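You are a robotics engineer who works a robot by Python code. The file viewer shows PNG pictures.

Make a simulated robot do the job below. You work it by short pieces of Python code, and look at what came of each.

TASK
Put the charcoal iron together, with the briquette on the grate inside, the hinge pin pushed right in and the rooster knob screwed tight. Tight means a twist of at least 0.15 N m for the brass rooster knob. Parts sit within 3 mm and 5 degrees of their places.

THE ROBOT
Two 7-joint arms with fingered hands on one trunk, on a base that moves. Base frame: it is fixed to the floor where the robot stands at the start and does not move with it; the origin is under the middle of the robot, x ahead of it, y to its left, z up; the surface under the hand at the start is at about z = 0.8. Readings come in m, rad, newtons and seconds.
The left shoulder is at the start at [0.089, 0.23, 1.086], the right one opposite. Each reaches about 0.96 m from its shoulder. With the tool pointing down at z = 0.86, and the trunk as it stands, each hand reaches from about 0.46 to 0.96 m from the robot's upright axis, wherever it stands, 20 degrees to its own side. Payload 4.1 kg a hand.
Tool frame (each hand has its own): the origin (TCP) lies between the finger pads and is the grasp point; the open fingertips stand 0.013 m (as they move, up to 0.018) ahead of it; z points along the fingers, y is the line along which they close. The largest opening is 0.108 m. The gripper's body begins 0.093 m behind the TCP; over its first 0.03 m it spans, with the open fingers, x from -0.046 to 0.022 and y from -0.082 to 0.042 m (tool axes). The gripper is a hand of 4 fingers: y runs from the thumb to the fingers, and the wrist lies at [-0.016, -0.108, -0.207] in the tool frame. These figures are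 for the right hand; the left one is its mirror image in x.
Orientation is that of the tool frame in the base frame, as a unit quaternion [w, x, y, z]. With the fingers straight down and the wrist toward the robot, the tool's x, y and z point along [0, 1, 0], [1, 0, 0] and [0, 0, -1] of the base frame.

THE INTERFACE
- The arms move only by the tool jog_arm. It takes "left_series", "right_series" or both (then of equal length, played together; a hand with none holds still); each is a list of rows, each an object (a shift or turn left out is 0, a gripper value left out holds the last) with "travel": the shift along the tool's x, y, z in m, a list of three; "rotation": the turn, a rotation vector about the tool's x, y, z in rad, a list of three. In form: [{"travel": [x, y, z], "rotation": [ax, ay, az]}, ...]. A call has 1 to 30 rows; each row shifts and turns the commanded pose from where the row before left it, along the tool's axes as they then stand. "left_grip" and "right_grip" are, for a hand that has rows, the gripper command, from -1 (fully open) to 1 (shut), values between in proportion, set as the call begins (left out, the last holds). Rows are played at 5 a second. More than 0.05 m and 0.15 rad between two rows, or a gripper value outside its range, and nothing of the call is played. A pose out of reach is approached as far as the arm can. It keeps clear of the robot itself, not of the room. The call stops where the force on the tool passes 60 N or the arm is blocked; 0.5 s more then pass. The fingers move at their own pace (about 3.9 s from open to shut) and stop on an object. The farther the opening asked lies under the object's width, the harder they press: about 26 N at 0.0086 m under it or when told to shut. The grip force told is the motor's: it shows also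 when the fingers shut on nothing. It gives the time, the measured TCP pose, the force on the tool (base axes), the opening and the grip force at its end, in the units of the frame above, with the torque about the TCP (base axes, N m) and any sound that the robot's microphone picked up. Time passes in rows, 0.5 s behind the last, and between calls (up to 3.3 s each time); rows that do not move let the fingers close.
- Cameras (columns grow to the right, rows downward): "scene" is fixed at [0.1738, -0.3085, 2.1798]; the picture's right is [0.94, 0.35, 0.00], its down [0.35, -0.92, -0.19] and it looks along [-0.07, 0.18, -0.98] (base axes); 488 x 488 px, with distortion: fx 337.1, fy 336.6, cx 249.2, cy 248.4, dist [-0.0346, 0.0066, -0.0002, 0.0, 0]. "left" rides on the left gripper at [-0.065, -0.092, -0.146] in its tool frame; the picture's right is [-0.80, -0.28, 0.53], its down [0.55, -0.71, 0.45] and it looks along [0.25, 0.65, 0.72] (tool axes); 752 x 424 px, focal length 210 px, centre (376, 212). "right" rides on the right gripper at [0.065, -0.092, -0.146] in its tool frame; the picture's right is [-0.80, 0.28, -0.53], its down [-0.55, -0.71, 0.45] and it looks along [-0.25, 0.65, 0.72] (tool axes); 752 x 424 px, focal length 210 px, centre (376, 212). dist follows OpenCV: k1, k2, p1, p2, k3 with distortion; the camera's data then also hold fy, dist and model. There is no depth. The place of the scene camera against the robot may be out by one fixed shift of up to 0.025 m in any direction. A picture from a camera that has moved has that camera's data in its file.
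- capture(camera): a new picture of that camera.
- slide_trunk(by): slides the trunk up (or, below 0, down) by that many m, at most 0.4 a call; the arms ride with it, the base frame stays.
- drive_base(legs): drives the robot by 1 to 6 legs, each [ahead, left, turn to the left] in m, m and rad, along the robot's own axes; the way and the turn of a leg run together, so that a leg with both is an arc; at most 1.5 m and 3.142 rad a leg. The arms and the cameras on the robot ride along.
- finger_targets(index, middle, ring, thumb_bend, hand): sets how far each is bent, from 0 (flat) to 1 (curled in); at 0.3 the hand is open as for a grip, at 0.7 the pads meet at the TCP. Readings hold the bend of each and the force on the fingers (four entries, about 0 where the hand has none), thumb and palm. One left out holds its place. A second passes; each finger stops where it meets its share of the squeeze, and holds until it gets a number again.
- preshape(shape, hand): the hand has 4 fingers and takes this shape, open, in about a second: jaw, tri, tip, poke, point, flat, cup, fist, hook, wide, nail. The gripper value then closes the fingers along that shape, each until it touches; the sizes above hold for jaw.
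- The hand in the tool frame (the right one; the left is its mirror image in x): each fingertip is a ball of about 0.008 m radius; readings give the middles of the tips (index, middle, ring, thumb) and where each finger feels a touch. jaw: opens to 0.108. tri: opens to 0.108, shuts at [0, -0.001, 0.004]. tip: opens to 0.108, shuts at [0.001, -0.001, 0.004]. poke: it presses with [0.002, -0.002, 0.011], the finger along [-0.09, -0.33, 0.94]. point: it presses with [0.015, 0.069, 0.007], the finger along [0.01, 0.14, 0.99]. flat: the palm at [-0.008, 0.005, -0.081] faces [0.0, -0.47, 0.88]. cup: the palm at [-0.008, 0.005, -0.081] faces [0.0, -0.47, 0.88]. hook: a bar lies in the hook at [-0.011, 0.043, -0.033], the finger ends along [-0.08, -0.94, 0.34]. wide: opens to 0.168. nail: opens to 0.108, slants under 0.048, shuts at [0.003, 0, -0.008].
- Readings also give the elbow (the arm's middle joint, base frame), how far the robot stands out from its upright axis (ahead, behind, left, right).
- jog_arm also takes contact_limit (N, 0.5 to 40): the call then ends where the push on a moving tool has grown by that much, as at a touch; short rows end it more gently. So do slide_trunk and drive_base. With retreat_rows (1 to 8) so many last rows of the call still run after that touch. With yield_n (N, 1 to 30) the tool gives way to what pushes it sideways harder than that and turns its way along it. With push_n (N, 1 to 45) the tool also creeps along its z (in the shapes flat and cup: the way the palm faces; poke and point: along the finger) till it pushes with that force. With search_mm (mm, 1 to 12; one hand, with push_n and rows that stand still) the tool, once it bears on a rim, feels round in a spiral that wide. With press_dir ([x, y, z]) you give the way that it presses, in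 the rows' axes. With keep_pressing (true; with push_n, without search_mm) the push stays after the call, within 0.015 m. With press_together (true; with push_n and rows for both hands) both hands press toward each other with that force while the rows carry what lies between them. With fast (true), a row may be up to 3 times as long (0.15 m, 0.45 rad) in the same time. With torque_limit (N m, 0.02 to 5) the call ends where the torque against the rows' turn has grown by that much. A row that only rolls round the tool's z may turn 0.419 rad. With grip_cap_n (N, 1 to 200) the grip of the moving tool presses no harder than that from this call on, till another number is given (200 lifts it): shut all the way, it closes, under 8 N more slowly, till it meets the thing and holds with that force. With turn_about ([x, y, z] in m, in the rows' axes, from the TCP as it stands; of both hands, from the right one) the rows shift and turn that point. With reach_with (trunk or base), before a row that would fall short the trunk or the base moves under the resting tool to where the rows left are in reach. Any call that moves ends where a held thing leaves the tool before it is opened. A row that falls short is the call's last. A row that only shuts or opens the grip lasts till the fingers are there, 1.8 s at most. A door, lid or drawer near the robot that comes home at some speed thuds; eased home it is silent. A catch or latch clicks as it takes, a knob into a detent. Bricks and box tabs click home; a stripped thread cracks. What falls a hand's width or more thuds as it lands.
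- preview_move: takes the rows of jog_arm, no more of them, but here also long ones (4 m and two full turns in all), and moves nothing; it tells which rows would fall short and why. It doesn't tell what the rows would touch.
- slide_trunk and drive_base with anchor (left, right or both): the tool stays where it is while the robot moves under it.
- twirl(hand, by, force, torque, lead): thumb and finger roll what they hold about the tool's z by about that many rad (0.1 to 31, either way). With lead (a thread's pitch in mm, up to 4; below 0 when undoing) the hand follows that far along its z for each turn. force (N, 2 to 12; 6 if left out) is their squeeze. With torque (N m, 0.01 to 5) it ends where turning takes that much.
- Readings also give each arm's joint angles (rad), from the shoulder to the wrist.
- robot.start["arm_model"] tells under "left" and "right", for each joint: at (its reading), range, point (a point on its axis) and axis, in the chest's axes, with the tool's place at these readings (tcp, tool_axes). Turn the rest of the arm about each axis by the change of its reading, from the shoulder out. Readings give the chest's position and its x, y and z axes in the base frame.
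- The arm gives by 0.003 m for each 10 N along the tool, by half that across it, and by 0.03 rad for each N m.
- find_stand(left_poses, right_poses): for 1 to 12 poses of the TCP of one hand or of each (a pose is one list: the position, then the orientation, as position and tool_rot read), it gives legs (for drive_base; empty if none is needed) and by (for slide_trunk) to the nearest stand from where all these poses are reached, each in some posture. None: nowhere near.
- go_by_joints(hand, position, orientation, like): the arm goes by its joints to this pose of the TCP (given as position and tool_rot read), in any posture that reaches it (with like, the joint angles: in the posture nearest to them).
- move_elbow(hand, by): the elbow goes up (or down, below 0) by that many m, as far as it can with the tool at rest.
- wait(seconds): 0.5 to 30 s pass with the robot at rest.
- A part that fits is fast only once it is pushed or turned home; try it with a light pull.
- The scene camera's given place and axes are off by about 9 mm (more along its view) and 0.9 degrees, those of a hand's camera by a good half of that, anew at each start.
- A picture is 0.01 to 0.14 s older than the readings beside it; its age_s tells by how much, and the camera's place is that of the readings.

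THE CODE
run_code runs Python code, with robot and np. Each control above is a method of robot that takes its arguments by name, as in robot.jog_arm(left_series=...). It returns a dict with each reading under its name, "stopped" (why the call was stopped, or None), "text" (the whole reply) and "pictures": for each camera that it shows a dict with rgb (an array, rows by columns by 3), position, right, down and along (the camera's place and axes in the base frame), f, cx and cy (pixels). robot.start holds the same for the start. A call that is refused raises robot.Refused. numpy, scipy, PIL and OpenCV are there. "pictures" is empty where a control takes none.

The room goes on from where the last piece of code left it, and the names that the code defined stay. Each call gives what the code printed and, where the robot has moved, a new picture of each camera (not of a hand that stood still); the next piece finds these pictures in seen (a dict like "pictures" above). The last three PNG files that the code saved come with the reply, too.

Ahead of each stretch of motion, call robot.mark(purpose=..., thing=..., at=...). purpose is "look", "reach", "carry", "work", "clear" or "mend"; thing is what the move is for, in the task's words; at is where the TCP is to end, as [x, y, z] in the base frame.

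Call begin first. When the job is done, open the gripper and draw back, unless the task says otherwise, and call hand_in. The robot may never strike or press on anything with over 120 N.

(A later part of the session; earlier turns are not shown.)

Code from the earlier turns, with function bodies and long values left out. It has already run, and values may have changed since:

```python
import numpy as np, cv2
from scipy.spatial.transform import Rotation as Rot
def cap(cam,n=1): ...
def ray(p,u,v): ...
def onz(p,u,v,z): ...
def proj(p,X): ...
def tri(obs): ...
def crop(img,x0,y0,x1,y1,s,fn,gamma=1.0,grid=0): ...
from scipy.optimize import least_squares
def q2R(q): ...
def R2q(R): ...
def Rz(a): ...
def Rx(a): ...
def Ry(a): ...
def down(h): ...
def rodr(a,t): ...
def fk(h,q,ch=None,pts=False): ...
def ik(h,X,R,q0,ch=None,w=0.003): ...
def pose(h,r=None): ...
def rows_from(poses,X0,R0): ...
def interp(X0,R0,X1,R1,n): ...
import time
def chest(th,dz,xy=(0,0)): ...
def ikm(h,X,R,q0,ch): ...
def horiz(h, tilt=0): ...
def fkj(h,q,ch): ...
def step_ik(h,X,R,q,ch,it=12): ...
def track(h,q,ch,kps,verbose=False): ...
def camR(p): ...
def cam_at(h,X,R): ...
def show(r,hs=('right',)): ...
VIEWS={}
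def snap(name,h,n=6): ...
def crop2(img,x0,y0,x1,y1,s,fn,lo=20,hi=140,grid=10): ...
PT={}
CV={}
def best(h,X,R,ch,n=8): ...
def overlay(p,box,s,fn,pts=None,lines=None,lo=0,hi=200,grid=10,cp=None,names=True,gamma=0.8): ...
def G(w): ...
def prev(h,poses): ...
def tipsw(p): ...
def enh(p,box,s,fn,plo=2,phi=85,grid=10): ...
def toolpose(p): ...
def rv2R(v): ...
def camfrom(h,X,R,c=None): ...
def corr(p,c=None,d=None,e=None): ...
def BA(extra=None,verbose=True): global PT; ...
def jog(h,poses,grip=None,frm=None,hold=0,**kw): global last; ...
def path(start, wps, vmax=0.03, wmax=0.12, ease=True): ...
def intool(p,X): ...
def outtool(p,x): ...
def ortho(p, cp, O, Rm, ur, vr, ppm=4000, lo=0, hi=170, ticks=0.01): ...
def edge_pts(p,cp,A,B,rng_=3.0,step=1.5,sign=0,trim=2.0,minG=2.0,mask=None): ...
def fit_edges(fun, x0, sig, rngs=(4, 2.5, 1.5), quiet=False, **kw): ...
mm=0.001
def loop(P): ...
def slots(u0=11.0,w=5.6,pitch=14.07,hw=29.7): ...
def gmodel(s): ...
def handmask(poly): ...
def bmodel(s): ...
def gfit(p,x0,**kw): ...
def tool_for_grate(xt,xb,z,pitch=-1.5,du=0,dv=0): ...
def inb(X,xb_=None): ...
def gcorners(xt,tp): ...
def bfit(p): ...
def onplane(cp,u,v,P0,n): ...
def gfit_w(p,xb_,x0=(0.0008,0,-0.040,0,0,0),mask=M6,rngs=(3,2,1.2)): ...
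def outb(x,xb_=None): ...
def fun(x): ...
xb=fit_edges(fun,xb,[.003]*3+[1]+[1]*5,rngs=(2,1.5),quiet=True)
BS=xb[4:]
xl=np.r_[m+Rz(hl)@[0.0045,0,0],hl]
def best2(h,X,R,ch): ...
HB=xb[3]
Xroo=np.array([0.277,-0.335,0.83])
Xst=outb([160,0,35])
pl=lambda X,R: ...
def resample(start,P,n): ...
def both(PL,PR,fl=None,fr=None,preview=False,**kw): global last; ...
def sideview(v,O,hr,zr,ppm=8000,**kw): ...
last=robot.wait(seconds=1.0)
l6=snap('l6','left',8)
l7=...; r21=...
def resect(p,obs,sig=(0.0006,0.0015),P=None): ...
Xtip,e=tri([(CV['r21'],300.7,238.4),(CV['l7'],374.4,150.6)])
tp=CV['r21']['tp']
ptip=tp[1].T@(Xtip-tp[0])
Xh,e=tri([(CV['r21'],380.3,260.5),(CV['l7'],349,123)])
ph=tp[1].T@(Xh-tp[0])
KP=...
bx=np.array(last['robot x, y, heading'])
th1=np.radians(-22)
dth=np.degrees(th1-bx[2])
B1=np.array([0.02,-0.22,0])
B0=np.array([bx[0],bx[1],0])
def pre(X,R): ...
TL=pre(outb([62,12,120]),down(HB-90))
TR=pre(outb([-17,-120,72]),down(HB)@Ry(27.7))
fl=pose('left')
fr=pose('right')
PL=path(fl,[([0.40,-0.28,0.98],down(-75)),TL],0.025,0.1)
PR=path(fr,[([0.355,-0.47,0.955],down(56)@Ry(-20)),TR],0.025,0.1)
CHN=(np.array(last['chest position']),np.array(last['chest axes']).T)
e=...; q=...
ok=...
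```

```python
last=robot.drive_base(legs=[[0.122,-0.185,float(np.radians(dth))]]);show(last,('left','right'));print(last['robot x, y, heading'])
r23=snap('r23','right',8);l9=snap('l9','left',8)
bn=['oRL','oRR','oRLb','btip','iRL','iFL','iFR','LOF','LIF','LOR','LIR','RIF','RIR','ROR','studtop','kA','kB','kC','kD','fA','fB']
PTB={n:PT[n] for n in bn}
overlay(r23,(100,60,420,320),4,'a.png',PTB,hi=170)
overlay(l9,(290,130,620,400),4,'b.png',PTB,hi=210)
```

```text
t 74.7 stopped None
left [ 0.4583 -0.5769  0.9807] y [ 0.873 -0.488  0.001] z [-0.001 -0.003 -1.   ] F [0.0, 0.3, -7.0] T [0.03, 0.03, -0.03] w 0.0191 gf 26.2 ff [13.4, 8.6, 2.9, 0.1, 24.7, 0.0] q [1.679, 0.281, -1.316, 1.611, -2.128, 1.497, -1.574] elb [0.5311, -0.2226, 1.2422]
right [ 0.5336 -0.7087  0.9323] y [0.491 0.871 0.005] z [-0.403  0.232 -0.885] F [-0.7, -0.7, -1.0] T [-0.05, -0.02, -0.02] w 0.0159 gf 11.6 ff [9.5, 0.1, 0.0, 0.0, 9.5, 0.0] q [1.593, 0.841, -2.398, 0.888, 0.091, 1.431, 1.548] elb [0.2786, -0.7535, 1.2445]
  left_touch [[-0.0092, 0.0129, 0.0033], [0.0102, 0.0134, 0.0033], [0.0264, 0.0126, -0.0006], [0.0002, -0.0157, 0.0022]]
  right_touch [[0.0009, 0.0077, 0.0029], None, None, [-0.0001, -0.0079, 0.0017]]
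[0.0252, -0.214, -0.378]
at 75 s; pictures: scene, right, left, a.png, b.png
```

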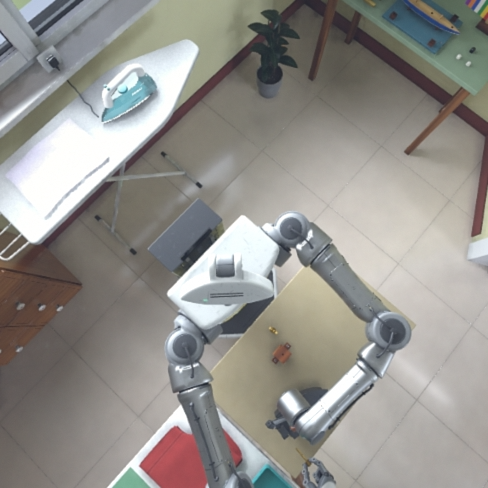

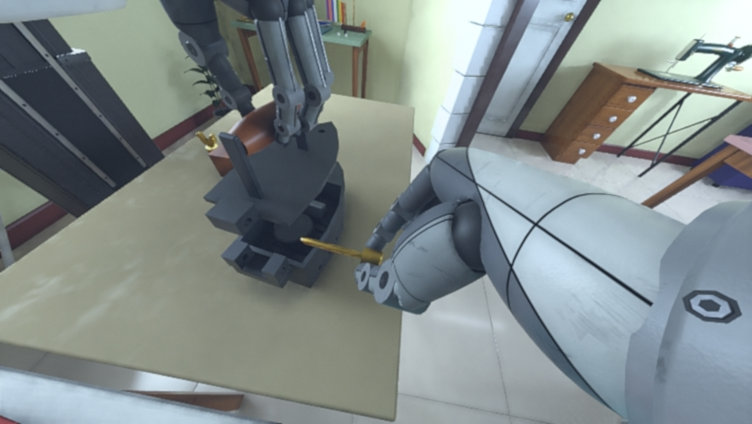

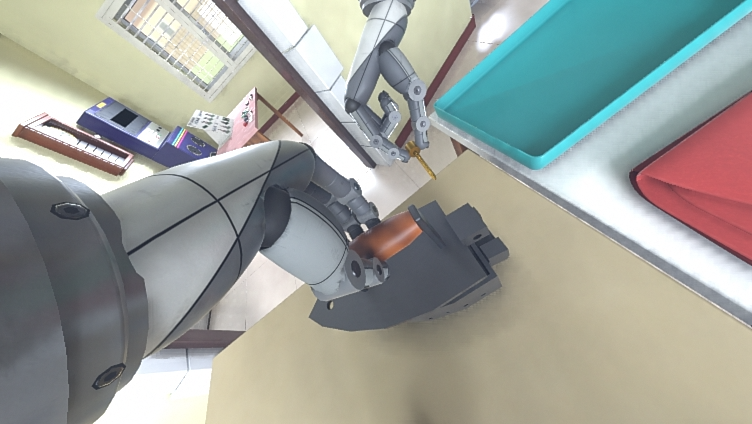

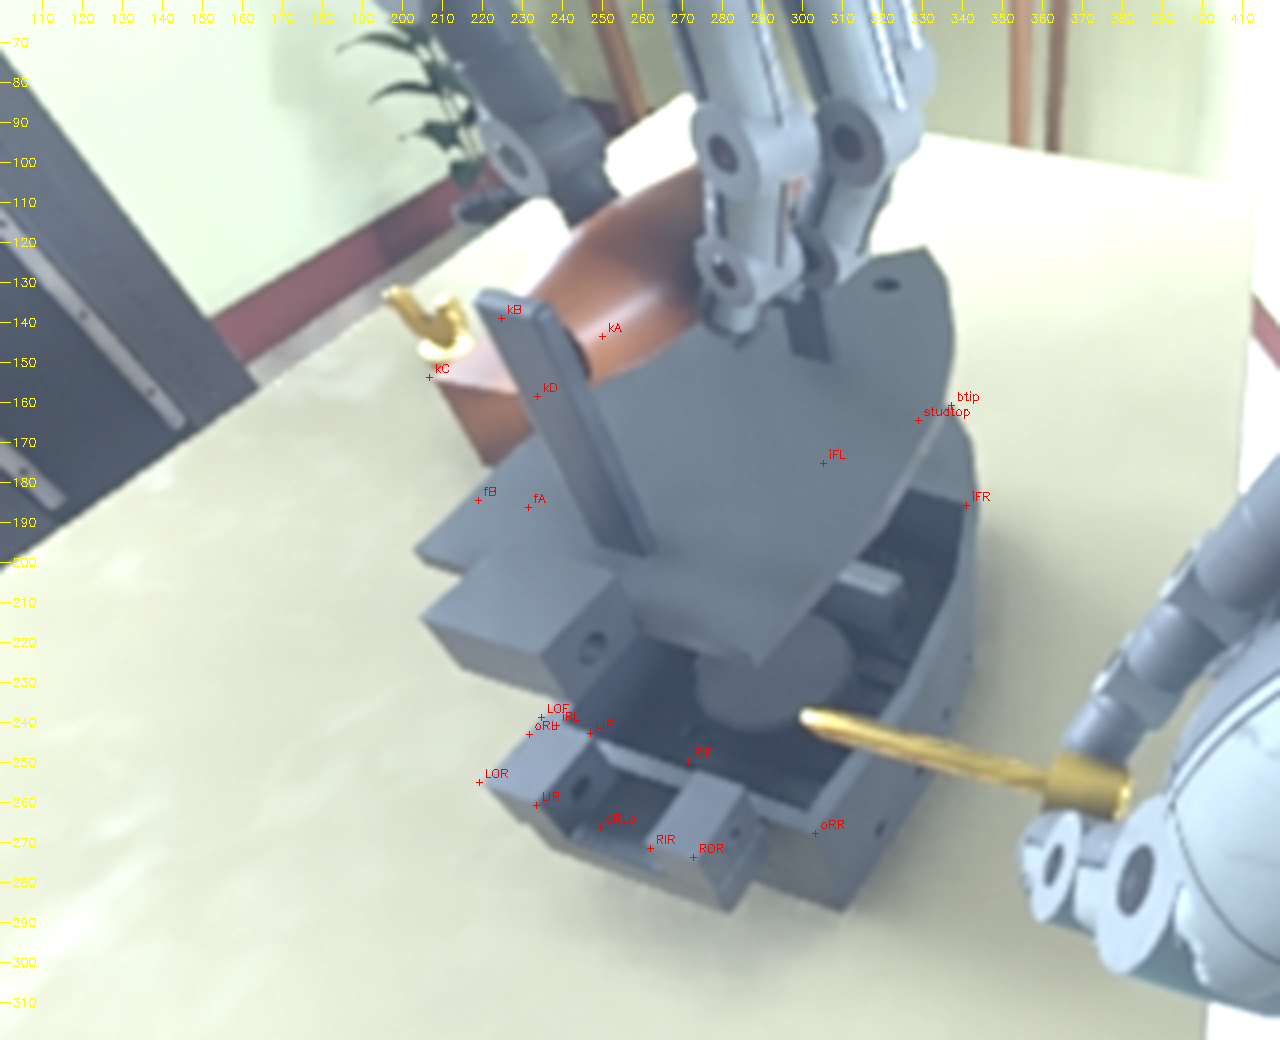

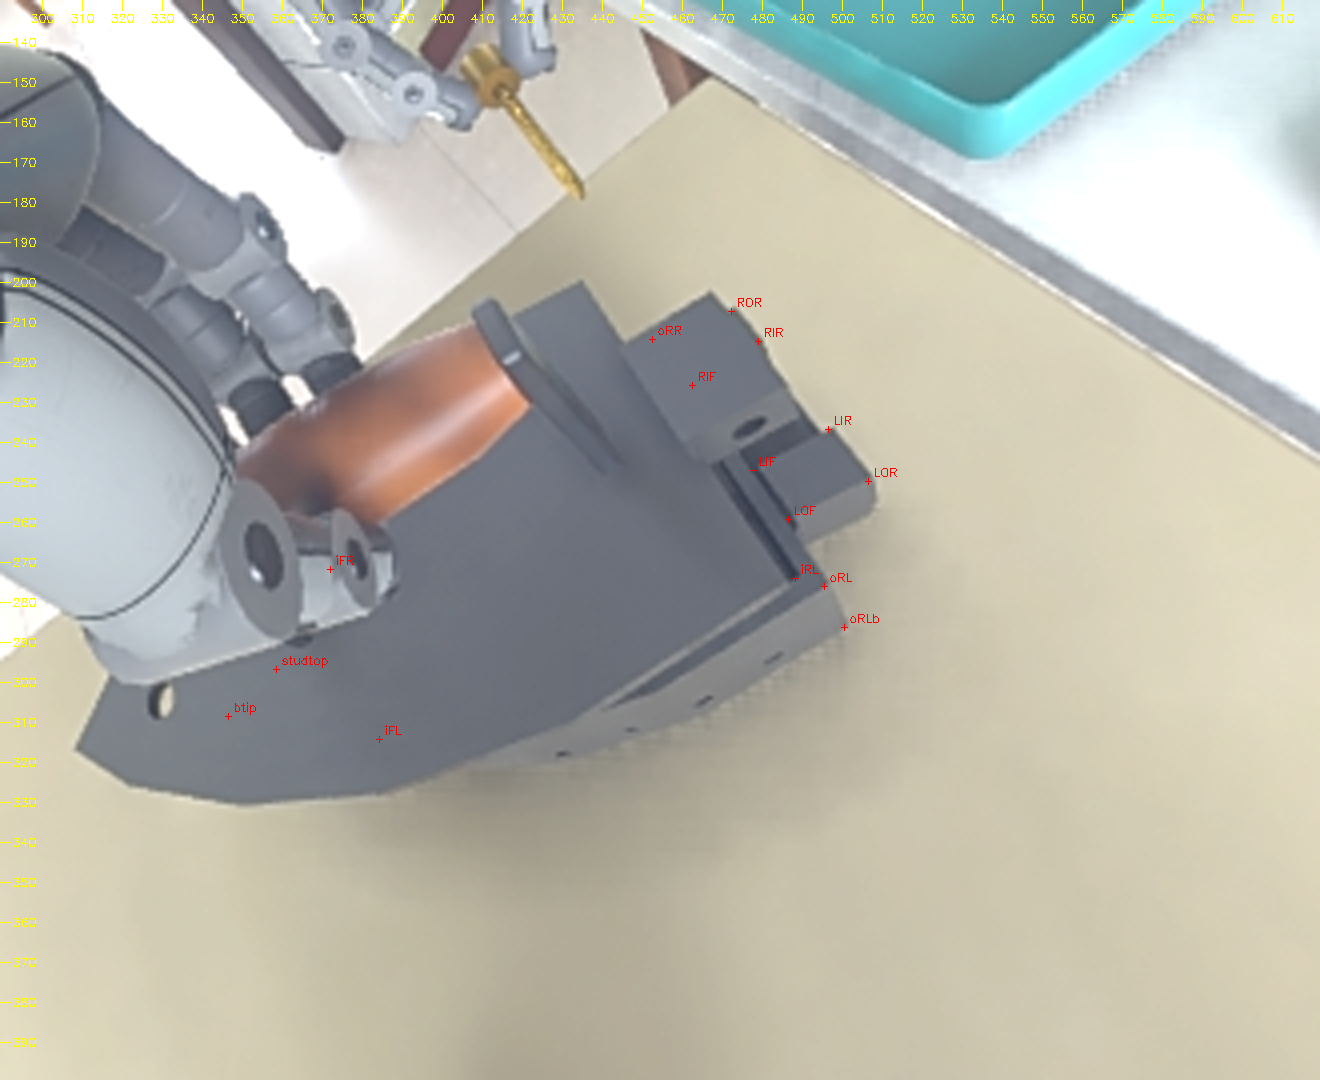

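```python
from scipy.spatial import ConvexHull
def prism(P,z0,z1):
    P=np.array(P,float);T=np.c_[P,np.full(len(P),z1)]*mm;Bm=np.c_[P,np.full(len(P),z0)]*mm
    return {'V':np.r_[T,Bm],'top':loop(T),'bot':loop(Bm),'vert':list(zip(T,Bm))}
def box(u0,u1,v0,v1,z0,z1): return prism([(u0,v1),(u1,v1),(u1,v0),(u0,v0)],z0,z1)
def outline(s):
    P=[(s[0],s[1]),(50,s[2]),(99.7,s[3]),(140,s[4]),(174.5,s[5])];return P+[(s[6],0)]+[(a,-b) for a,b in P[::-1]]
OS=np.array([-4.8,46,52,48,35.7,18.2,194.2]);HS=np.array([-28,-6.6,15.5,31.5,-16,-31,18.]);LS=np.array([5,-27.7,-3,14.7,18.])
def body_model(OS,HS):
    b=prism(outline(OS),-60,0);L=box(HS[0],HS[1],HS[2],HS[3],-2,HS[6]);R=box(HS[0],HS[1],HS[5],HS[4],-2,HS[6]);br=box(-26,-4,-31,31.5,-18,-2)
    return b['top']+b['bot']+[b['vert'][0],b['vert'][-1]]+bmodel(BS)+L['top']+L['vert']+R['top']+R['vert'],[b['V'],L['V'],R['V'],br['V']]
def lid_model(OS,LS):
    p=prism(outline(OS),0,LS[0]);g=box(LS[1],LS[2],-LS[3],LS[3],0,LS[4]);h=box(10,112,-15,15,46,77);p1=box(10,18,-8,8,5,75);p2=box(104,112,-8,8,5,75);pl_=prism([A[:2]*1000 for A,B in bmodel(BS)],-6,0)
    return p['top']+p['bot']+g['top']+[g['vert'][0],g['vert'][3]]+[g['bot'][0],g['bot'][2],g['bot'][3]],[p['V'],g['V'],h['V'],p1['V'],p2['V'],pl_['V']]
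def visible(c,X,hulls):
    vis=np.ones(len(X),bool);D=c-X
    for E in hulls:
        a=X@E[:,:3].T+E[:,3]+0.0001;b=D@E[:,:3].T
        with np.errstate(divide='ignore',invalid='ignore'): t=-a/b
        t0=np.max(np.where(b<0,t,0),1);t1=np.min(np.where(b>0,t,1),1)
        vis&=~(np.maximum(t0,0)<t1)
    return vis
def vis_runs(cp,segs,T,hulls,mask,minpx=7):
    out=[];s=np.linspace(0,1,41)
    for i,(A,B) in enumerate(segs):
        X=T(A)+s[:,None]*(T(B)-T(A));v=visible(cp['position'],X,hulls);uv=proj(cp,X)
        v&=(uv[:,0]>3)&(uv[:,0]<748)&(uv[:,1]>3)&(uv[:,1]<420)
        if mask is not None: v&=mask[np.clip(uv[:,1],0,423).astype(int),np.clip(uv[:,0],0,751).astype(int)]==0
        k=0
        while k<41:
            if v[k]:
                j=k
                while j<40 and v[j+1]:j+=1
                if np.linalg.norm(uv[j]-uv[k])>minpx: out.append((i,s[k],s[j]))
                k=j
            k+=1
    return out
def prune(cp,items,dmin=2.6):
    # drop edges that have a parallel visible neighbour closer than dmin px
    U=[proj(cp,[A,B]) for A,B in items];keep=[]
    for i,(a,b) in enumerate(U):
        t=(b-a)/np.linalg.norm(b-a);m=(a+b)/2;ok=True
        for j,(c,d) in enumerate(U):
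            if i==j: continue
            L=np.linalg.norm(d-c);t2=(d-c)/L
            if abs(t@t2)>0.97 and 0<(m-c)@t2<L and abs((m-c)@[-t2[1],t2[0]])<dmin: ok=False
        keep.append(ok)
    return keep
def TB(xb_): R=Rz(xb_[3]);return lambda A: xb_[:3]+A@R.T
LC=np.array([0.062,0,0])
def TL_(xb_,y): R=Rz(xb_[3]);Q=rv2R(y[3:6]);return lambda A: xb_[:3]+(y[:3]+LC+(A-LC)@Q.T)@R.T
def sub(seg,a,b): A,B=seg;return A+(B-A)*a,A+(B-A)*b
def scene_fit(views,y0,shape=False,rngs=(3,2,1.3),sigd=(0.001,0.0015),passes=2):
    # views: [(name,mask,has_lid)]; y = lid pose in body coordinates
    global OS,HS,LS
    nv=len(views);x=np.r_[y0,np.zeros(6*nv),OS,HS,LS]
    sig=np.r_[[.004]*3+[.04]*3,([sigd[0]]*3+[sigd[1]]*3)*nv,np.full(19,0.8 if shape else 1e-4)];N=len(x) if shape else 6+6*nv;x00=x.copy()
    for ps in range(passes):
        RUN=[];bs,bh=body_model(x[-19:-12],x[-12:-5]);ls,lh=lid_model(x[-19:-12],x[-5:]);Tb=TB(xb);Tl=TL_(xb,x[:6])
        for k,(v,mask,hl_) in enumerate(views):
            cp=corr(VIEWS[v],None,x[6+6*k:12+6*k]);H=[ConvexHull(Tb(V)).equations for V in bh]+([ConvexHull(Tl(V)).equations for V in lh] if hl_ else [])
            rr=[(0,)+r for r in vis_runs(cp,bs,Tb,H,mask)]+([(1,)+r for r in vis_runs(cp,ls,Tl,H,mask)] if hl_ else [])
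            kp=prune(cp,[[(Tb,Tl)[o](P) for P in sub((bs,ls)[o][i],a,b)] for o,i,a,b in rr]);RUN.append([r for r,k_ in zip(rr,kp) if k_])
        def fun(z):
            z=np.r_[z,x00[N:]];M=(body_model(z[-19:-12],z[-12:-5])[0],lid_model(z[-19:-12],z[-5:])[0]) if shape else (bs,ls);T=(Tb,TL_(xb,z[:6]));o_=[]
            for k,(v,mask,hl_) in enumerate(views):
                cp=corr(VIEWS[v],None,z[6+6*k:12+6*k])
                for o,i,a,b in RUN[k]:
                    A,B=sub(M[o][i],a,b);o_.append((VIEWS[v],cp,T[o](A),T[o](B)))
            return o_
        x[:N]=fit_edges2(fun,x[:N],x00[:N],sig[:N],rngs if ps==0 else rngs[-1:])
    if shape: OS,HS,LS=x[-19:-12],x[-12:-5],x[-5:];print('OS',OS.round(1),'HS',HS.round(1),'LS',LS.round(1))
    F=fun(x[:N]);LN={}
    for k,(v,mask,hl_) in enumerate(views):
        CV[v]=corr(VIEWS[v],None,x[6+6*k:12+6*k]);print(v,(x[6+6*k:12+6*k]*1000).round(1));LN[v]=[[s[2],s[3]] for s in F if s[0] is VIEWS[v]]
    Tl=TL_(xb,x[:6]);print('lid',(x[:3]*1000).round(1),np.degrees(x[3:6]).round(2),'hinge',inb(Tl(np.array([-17,0,8])*mm)),'hole',inb(Tl(np.array([160,0,0])*mm)))
    return x[:6],LN
def fit_edges2(fun,x,x0,sig,rngs):
    x=np.array(x,float)
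    for rg in rngs:
        E=[edge_pts(s[0],s[1],s[2],s[3],rg,minG=2.5) for s in fun(x)]
        def f(x):
            r=[]
            for s,e in zip(fun(x),E):
                if len(e)==0: continue
                a,b=proj(s[1],[s[2],s[3]]);t=(b-a)/np.linalg.norm(b-a);r.append(((e-a)@np.array([-t[1],t[0]]))/0.3)
            r=np.concatenate(r);r=np.sign(r)*1.5*np.sqrt(np.log1p((r/1.5)**2))
            return np.r_[r*0.4,(x-x0)/sig]
        x=least_squares(f,x,x_scale=sig,max_nfev=8).x
    return x
MRP=handmask([(296,233),(358,243),(366,225),(385,195),(440,140),(752,140),(752,424),(600,424),(410,320),(372,305),(351,285),(352,264),(296,246)])
MRP2=MRP|handmask([(150,0),(345,0),(336,100),(318,140),(275,150),(215,110)])
ML=handmask([(0,130),(315,135),(365,175),(386,212),(386,250),(394,262),(392,284),(370,296),(322,305),(150,424),(0,424)])
Xt_,Rt_=corr(l9)['tp'];X6,R6=corr(l6)['tp'];Rl_=Rt_@R6.T@Rz(xl[3]);c=outtool(l9,intool(l6,outb([62,0,0],xl)))
y0=np.r_[inb(c)*mm-LC,Rot.from_matrix(Rz(xb[3]).T@Rl_).as_rotvec()];print(y0)
M14=handmask([(328,255),(345,228),(372,225),(395,180),(440,140),(752,140),(752,424),(600,424),(470,300),(438,322),(425,340),(350,326)])
t=time.time()
y9,LN=scene_fit([('l9',ML,1),('r23',MRP2,1),('r14',M14,0),('r15',M14,0),('r22',MRP,0)],y0,shape=True);print(time.time()-t)
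overlay(r23,(190,110,360,300),6,'a.png',{},LN['r23'],hi=150,cp=CV['r23'])
overlay(l9,(295,185,525,340),6,'b.png',{},LN['l9'],hi=210,cp=CV['l9'])
```

```text
[ 0.0089  0.01    0.0602 -0.0059 -0.0036  0.0098]
OS [ -5.2  45.8  51.9  47.9  35.8  17.6 194.1] HS [-28.1  -6.6  15.7  31.8 -15.9 -30.1  18.7] LS [  5.7 -27.9  -2.8  14.5  18.8]
l9 [ 0.9  0.9 -1.3  0.1 -0.4 -0.5]
r23 [-0.1 -0.5  0.9  0.1  0.4 -0.3]
r14 [ 0.4 -0.3 -0.2  0.3 -0.1 -0.6]
r15 [ 0.1  0.2  0.4  0.9 -0.1 -0.7]
r22 [ 0.2  0.   0.7 -0.1  0.4  0. ]
lid [ 9.7 11.3 59.3] [-0.25 -0.32  0.79] hinge [-7.3 10.3 66.8] hole [169.7  12.7  59.8]
10.708156824111938
at 75 s; pictures: a.png, b.png
```

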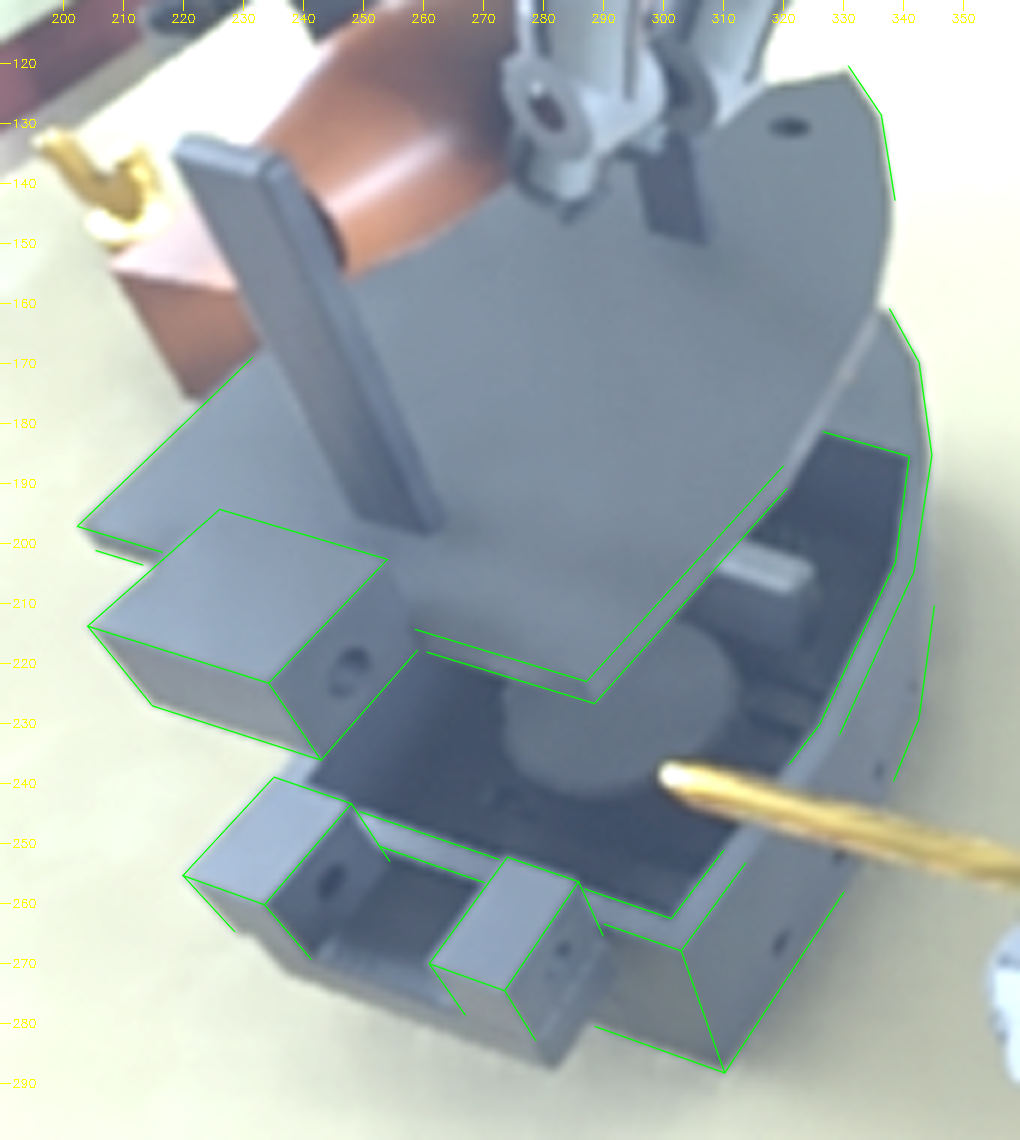

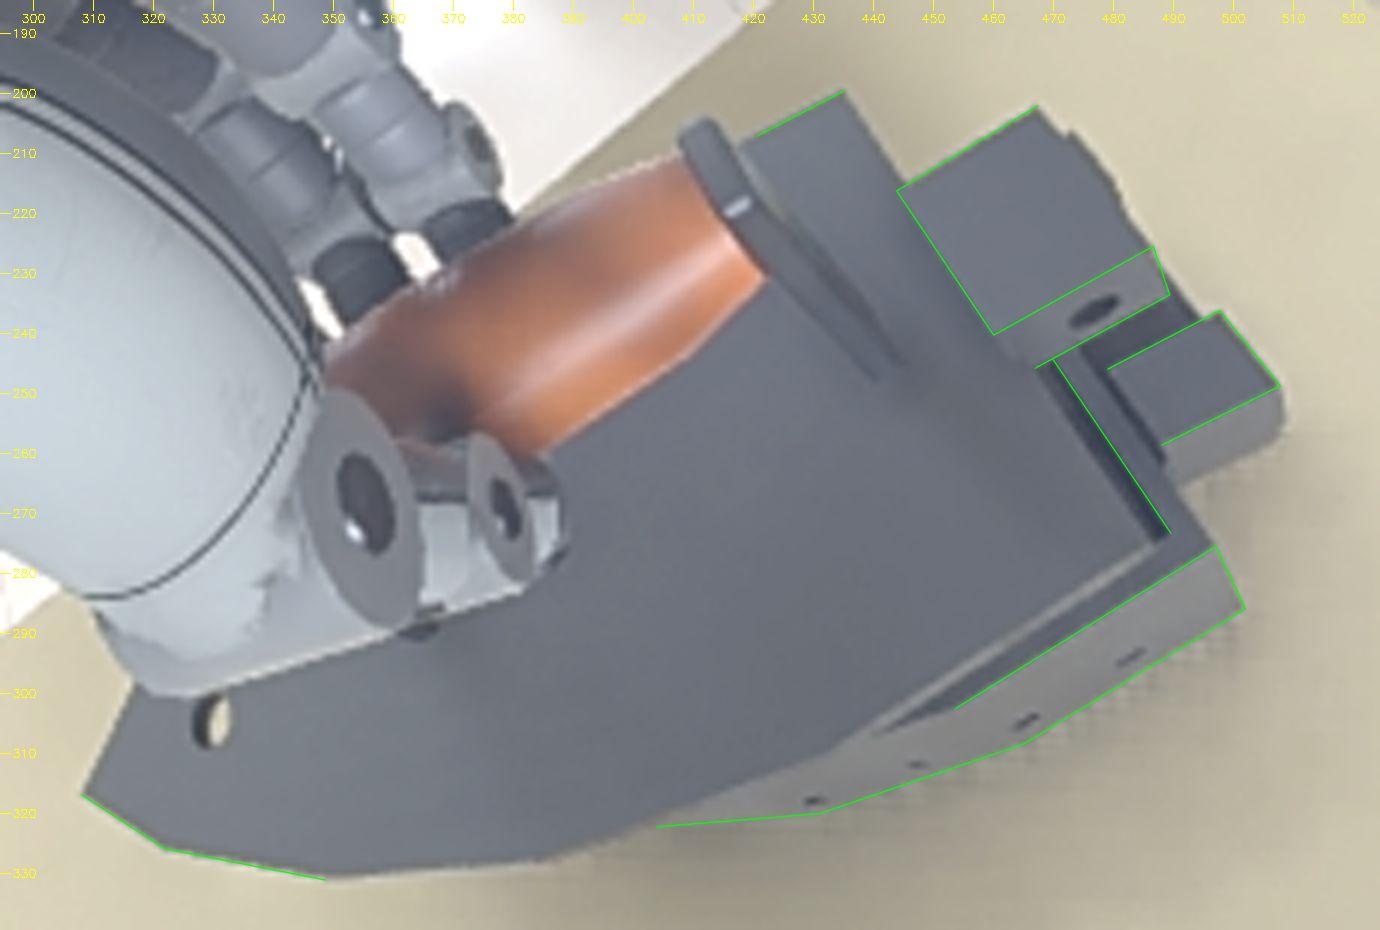

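```python
def tool_for_lid(tp,y,yt):
    R=Rz(xb[3]);Q=R@rv2R(np.array(yt[3:6],float))@rv2R(y[3:6]).T@R.T
    c=xb[:3]+R@(y[:3]+LC);ct=xb[:3]+R@(np.array(yt[:3])+LC)
    return ct+Q@(tp[0]-c),Q@tp[1]
f0=CV['l9']['tp'];yt=np.array([0.0003,0,0.0245,0,0,0])
T=tool_for_lid(f0,y9,yt)
jog('left',path(f0,[(T[0]+[0,0,0.016],T[1]),T],0.01),frm=f0)
r24=snap('r24','right',8);l10=snap('l10','left',8)
MRP2=MRP|handmask([(150,0),(350,0),(345,120),(328,160),(280,178),(215,135)])
y10,LN=scene_fit([('l10',ML,1),('r24',MRP2,1)],yt)
overlay(r24,(190,110,360,300),6,'a.png',{},LN['r24'],hi=150,cp=CV['r24'])
overlay(l10,(295,185,525,340),6,'b.png',{'stud':PT['studtop']},LN['l10'],hi=210,cp=CV['l10'],names=False)
```

```text
t 76.4 stopped None
left [ 0.4631 -0.5881  0.9453] y [ 0.866 -0.5   -0.006] z [-0.008 -0.002 -1.   ] F [-1.0, 0.2, -7.4] T [-0.04, 0.01, 0.02] w 0.0199 gf 25.7 ff [14.3, 8.1, 2.8, 0.0, 24.7, 0.0] q [1.637, 0.246, -1.356, 1.552, -2.171, 1.435, -1.592] elb [0.5273, -0.2281, 1.2208]
  left_touch [[-0.0071, 0.0131, 0.0026], [0.0103, 0.0116, 0.0036], [0.0265, 0.011, -0.0011], [0.0009, -0.0165, 0.0024]]
  right_touch [[0.0013, 0.0083, 0.0022], None, None, [0.0003, -0.008, 0.0017]]
  left joints allow a turn about the tool's z of [1.047, -1.396]
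l10 [ 1.7 -1.  -0.6 -0.4 -1.1 -0.5]
r24 [ 0.  -0.3 -0.5 -0.2  0.4  0.1]
lid [ 2.1 -0.1 24.5] [-0.26 -0.34  2.11] hinge [-14.9  -3.   32. ] hole [162.    3.5  25. ]
at 76 s; pictures: scene, left, a.png, b.png
```

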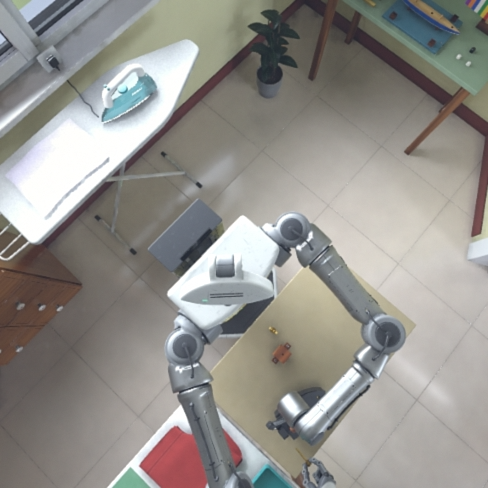

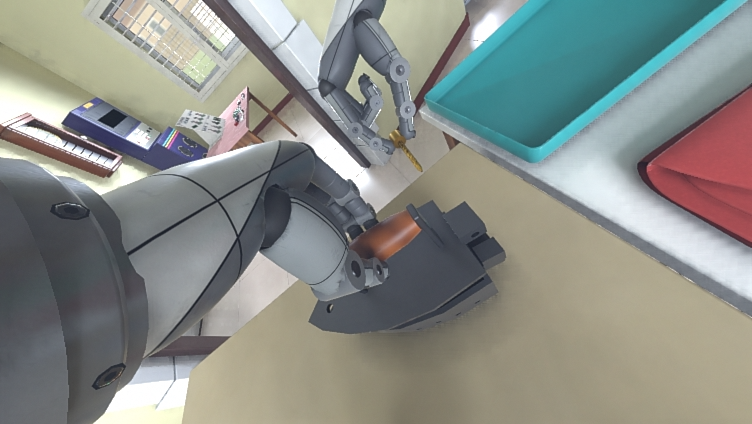

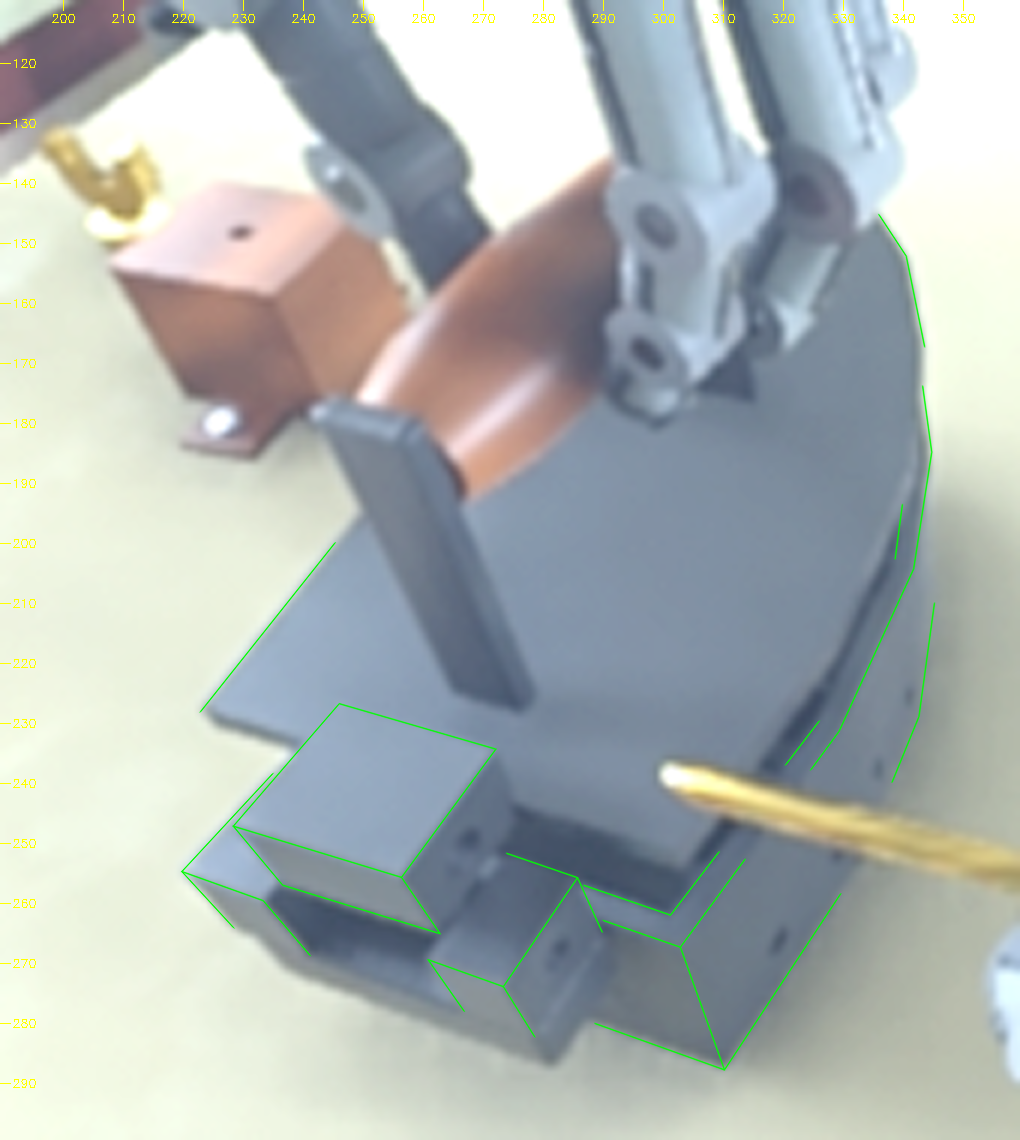

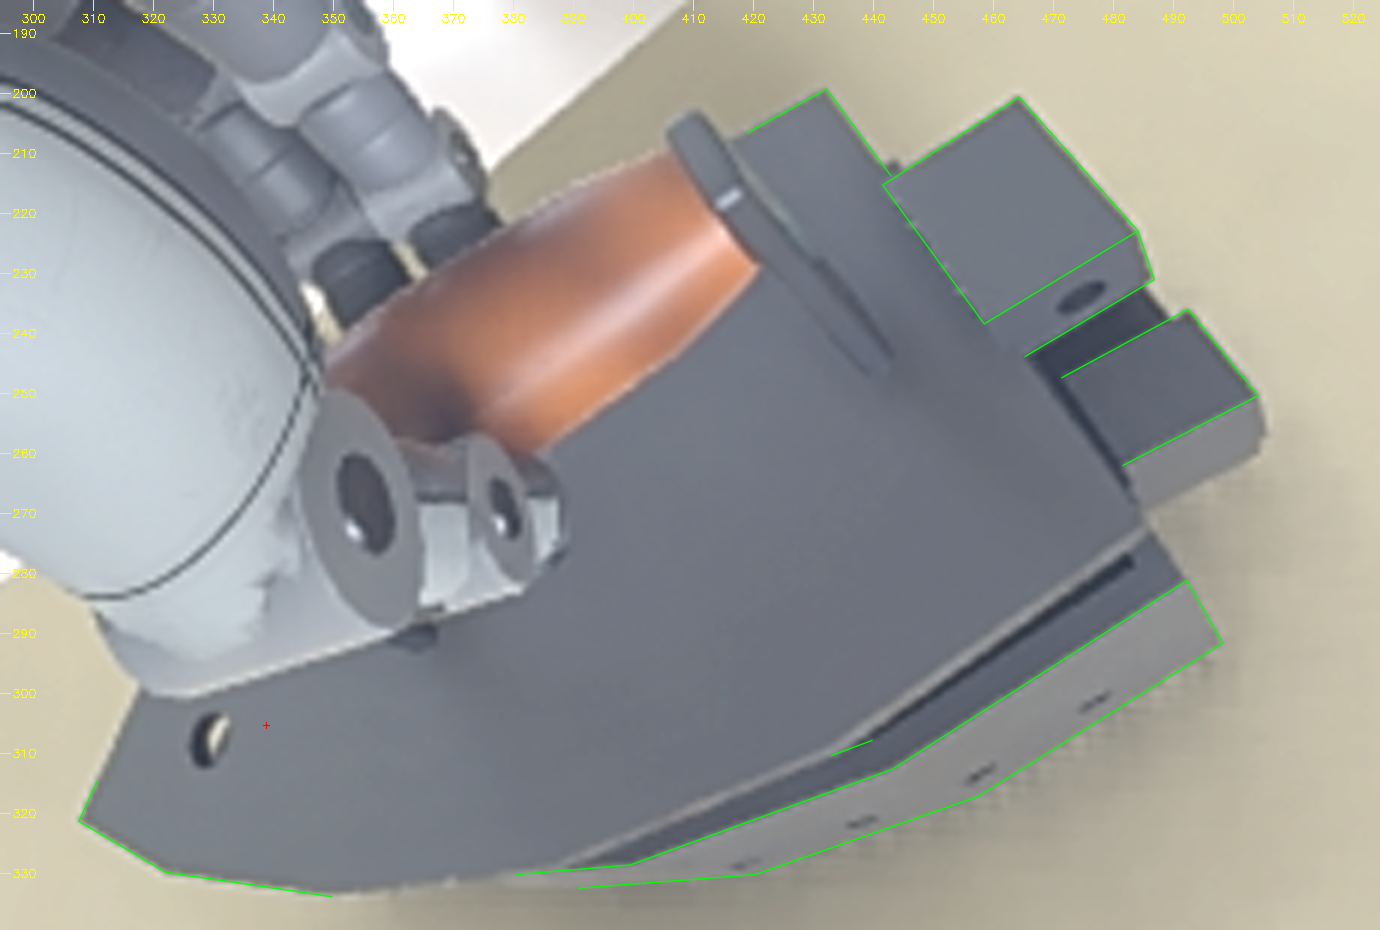

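```python
f0=CV['l10']['tp'];yt=np.array([0.0002,0,0.0212,0,0,0])
T=tool_for_lid(f0,y10,yt)
jog('left',interp(*f0,*T,2),frm=f0);print(last['left_fingertips'])
r25=snap('r25','right',8);l11=snap('l11','left',8)
MRP2=MRP|handmask([(150,0),(350,0),(345,135),(330,160),(315,178),(285,186),(215,135)])
y11,LN=scene_fit([('l11',ML,1),('r25',MRP2,1)],yt)
overlay(r25,(190,110,360,300),6,'a.png',{},LN['r25'],hi=150,cp=CV['r25'])
overlay(l11,(295,185,525,340),6,'b.png',{'stud':PT['studtop']},LN['l11'],hi=210,cp=CV['l11'],names=False)
```

```text
t 77.3 stopped None
left [ 0.4626 -0.593   0.9413] y [ 0.847 -0.531 -0.006] z [-0.016 -0.013 -1.   ] F [-0.1, 0.8, -6.5] T [-0.05, 0.02, -0.02] w 0.0195 gf 25.7 ff [13.3, 8.3, 4.1, 0.0, 25.2, 0.0] q [1.627, 0.253, -1.358, 1.557, -2.176, 1.401, -1.616] elb [0.5299, -0.2256, 1.2192]
  left_touch [[-0.0071, 0.0131, 0.0039], [0.009, 0.0119, 0.0024], [0.0252, 0.0112, 0.0007], [0.0007, -0.0155, 0.0021]]
  right_touch [[0.0004, 0.0081, 0.0035], None, None, [-0.0002, -0.0079, 0.0023]]
  left joints allow a turn about the tool's z of [1.047, -1.396]
[[-0.0083, 0.0172, 0.0051], [0.0098, 0.0165, 0.0043], [0.0266, 0.0163, 0.0003], [0.0008, -0.021, 0.0028]]
l11 [ 1.4  0.9 -0.5 -0.2 -0.9 -0.3]
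r25 [ 0.  -0.2 -0.4 -0.1  0.2 -0.2]
lid [-1.3  0.3 20.8] [-0.01  0.54 -0.04] hinge [-18.2   0.4  29.5] hole [158.7   0.3  19.9]
at 77 s; pictures: scene, left, a.png, b.png
```

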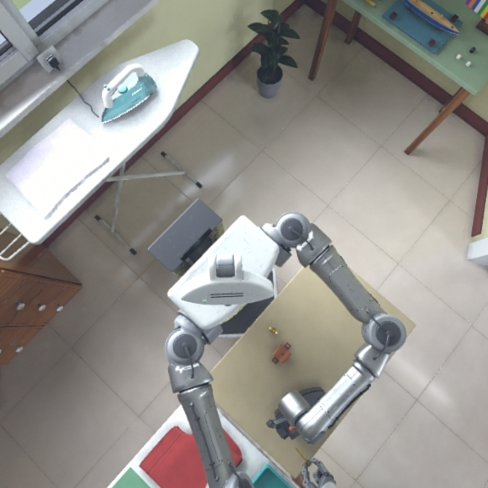

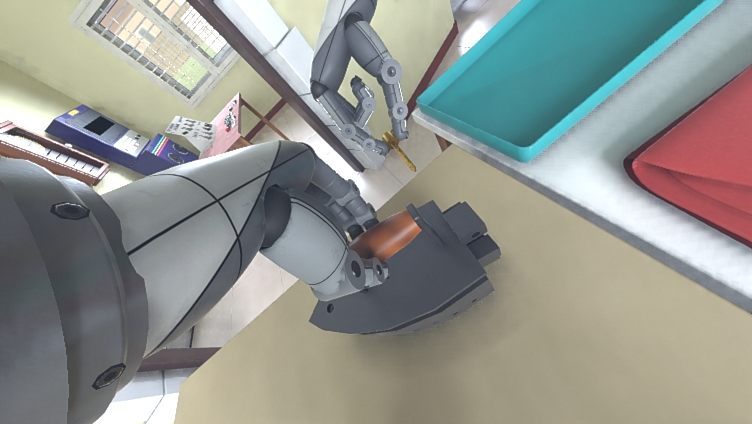

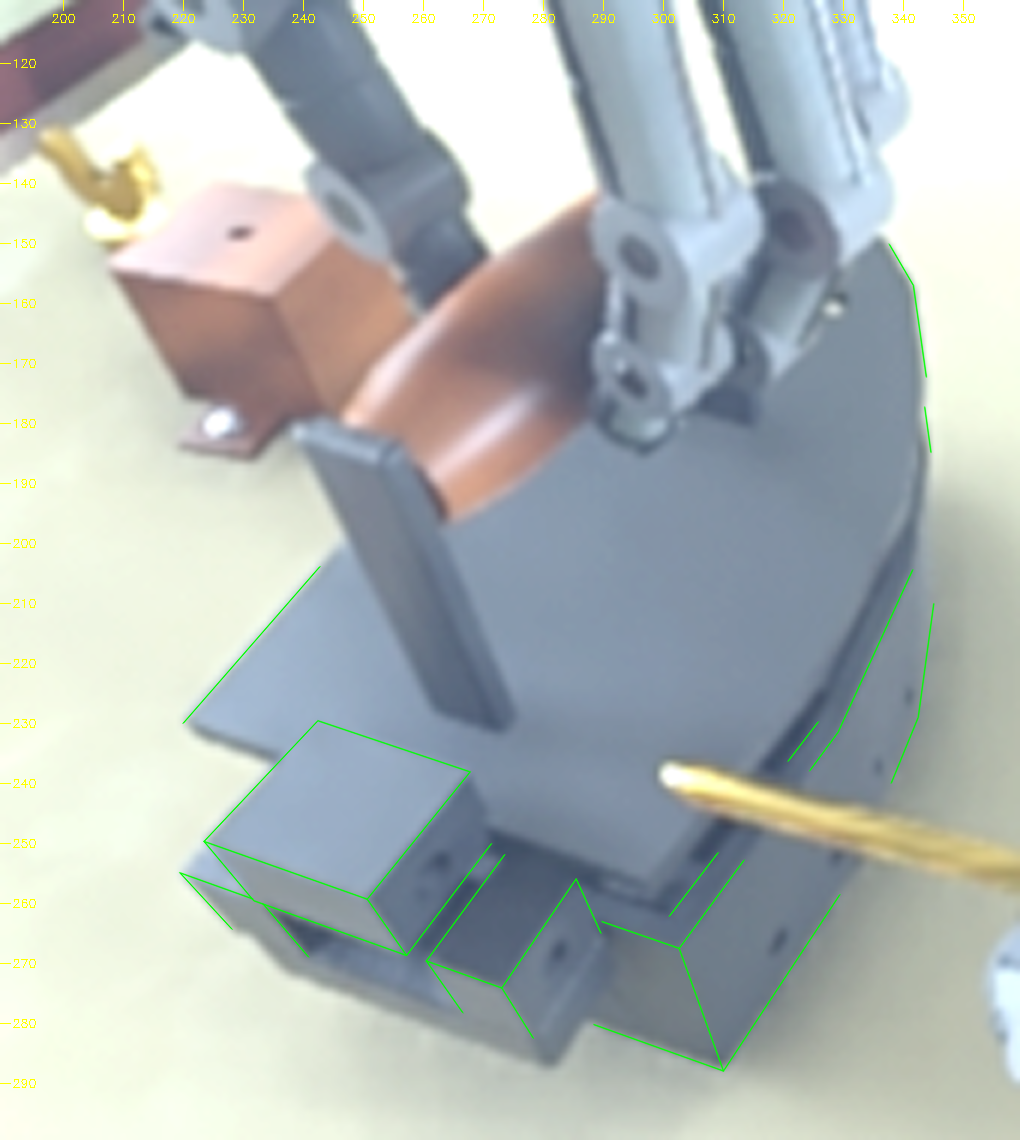

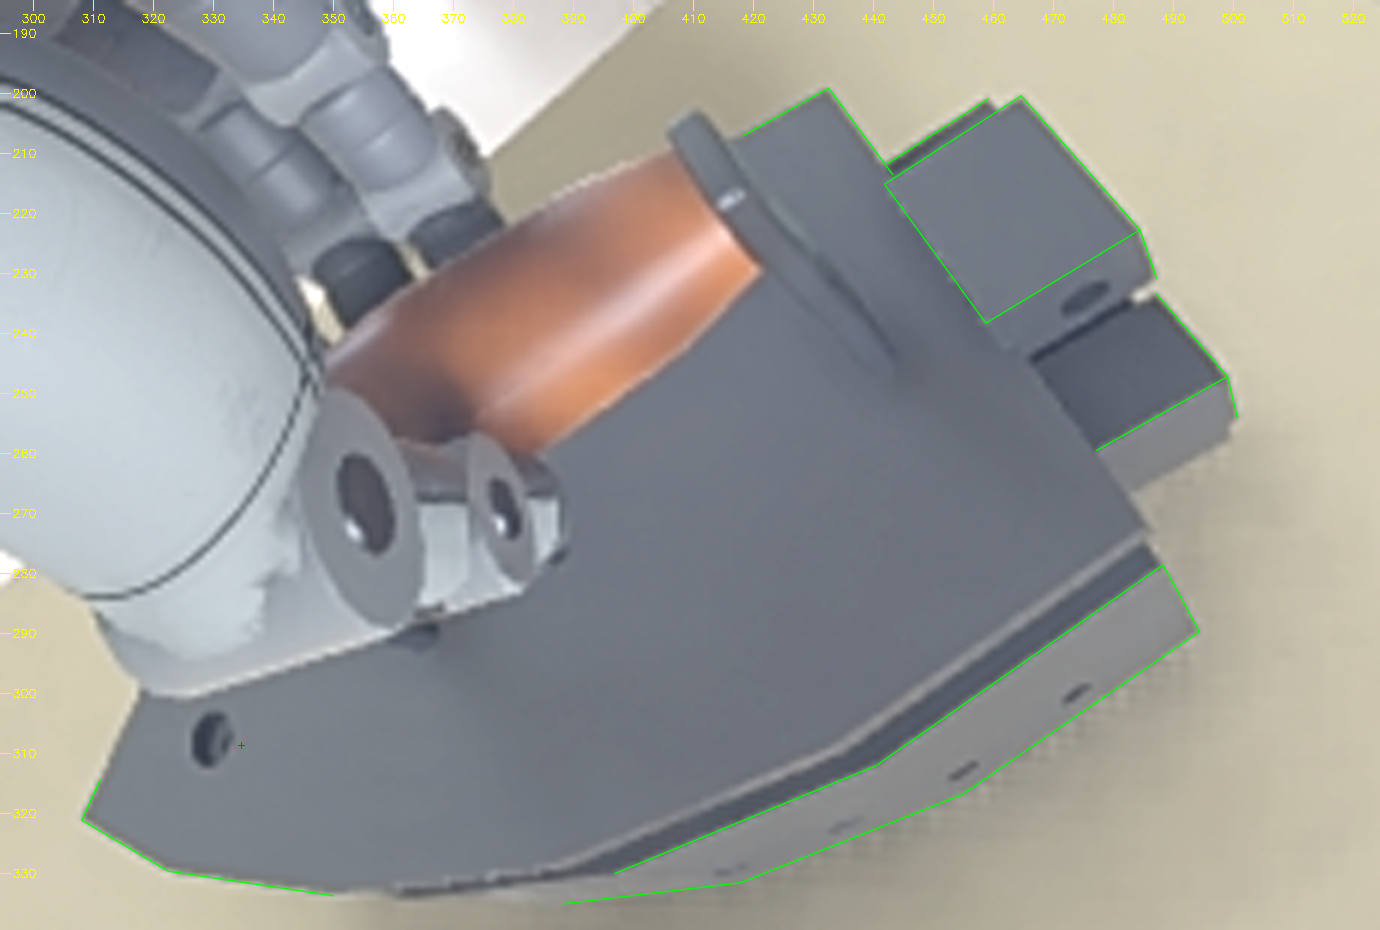

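```python
f0=CV['l11']['tp'];yt=np.array([0.0001,0.0001,0.0208,0,0.003,0])
T=tool_for_lid(f0,y11,yt)
jog('left',[(T[0]-[0,0,d],T[1]) for d in (0,0.001,0.003,0.005,0.0075,0.010,0.0125,0.015,0.0175,0.0195,0.021,0.0225,0.024,0.0255)],frm=f0,contact_limit=6);print(last['left_fingertips'])
r26=snap('r26','right',8);l12=snap('l12','left',8)
dz=f0[0][2]-corr(l12)['tp'][0][2];yt[2]-=dz;print(dz)
MRP2=MRP|handmask([(150,0),(350,0),(350,150),(335,180),(320,198),(290,203),(225,150)])
y12,LN=scene_fit([('l12',ML,1),('r26',MRP2,1)],yt)
overlay(r26,(190,110,360,300),6,'a.png',{},LN['r26'],hi=150,cp=CV['r26'])
overlay(l12,(295,185,525,340),6,'b.png',{'stud':PT['studtop']},LN['l12'],hi=210,cp=CV['l12'],names=False)
```

```text
t 80.6 stopped stopped in row 14 (left hand): the force on the tool changed by as much as was asked; the commanded pose now lies on the row's line, as far along as the tool got
left [ 0.4632 -0.5908  0.9201] y [ 0.847 -0.531 -0.009] z [-0.01   0.001 -1.   ] F [-0.9, 1.5, -4.4] T [-0.01, 0.03, 0.07] w 0.0195 gf 25.8 ff [14.3, 8.6, 3.0, 0.0, 26.7, 0.0] q [1.607, 0.234, -1.386, 1.536, -2.197, 1.388, -1.611] elb [0.5274, -0.23, 1.2085]
  left_touch [[-0.0092, 0.0123, 0.004], [0.0088, 0.0115, 0.0031], [0.0274, 0.011, -0.0006], [0.0007, -0.0158, 0.0026]]
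  right_touch [[0.0009, 0.0086, 0.0026], None, None, [-0.0001, -0.0079, 0.0016]]
  left joints allow a turn about the tool's z of [1.047, -1.396]
  stopped in row 14 (left hand) the force on the tool changed by as much as was asked; the commanded pose now lies on the row's line, as far along as the tool got
[[-0.0083, 0.0172, 0.0038], [0.0104, 0.0174, 0.0033], [0.0266, 0.0163, 0.0003], [0.0008, -0.021, 0.0028]]
0.02048767129953155
l12 [ 1.9 -0.3 -0.2 -0.1 -0.2 -0. ]
r26 [-0.1 -0.  -0.6 -0.4  0.1 -0.1]
lid [-0.1 -0.4  0.1] [-0.17 -0.05 -0.22] hinge [-17.1  -0.1   8. ] hole [159.9  -0.8   0.1]
at 81 s; pictures: scene, left, a.png, b.png
```

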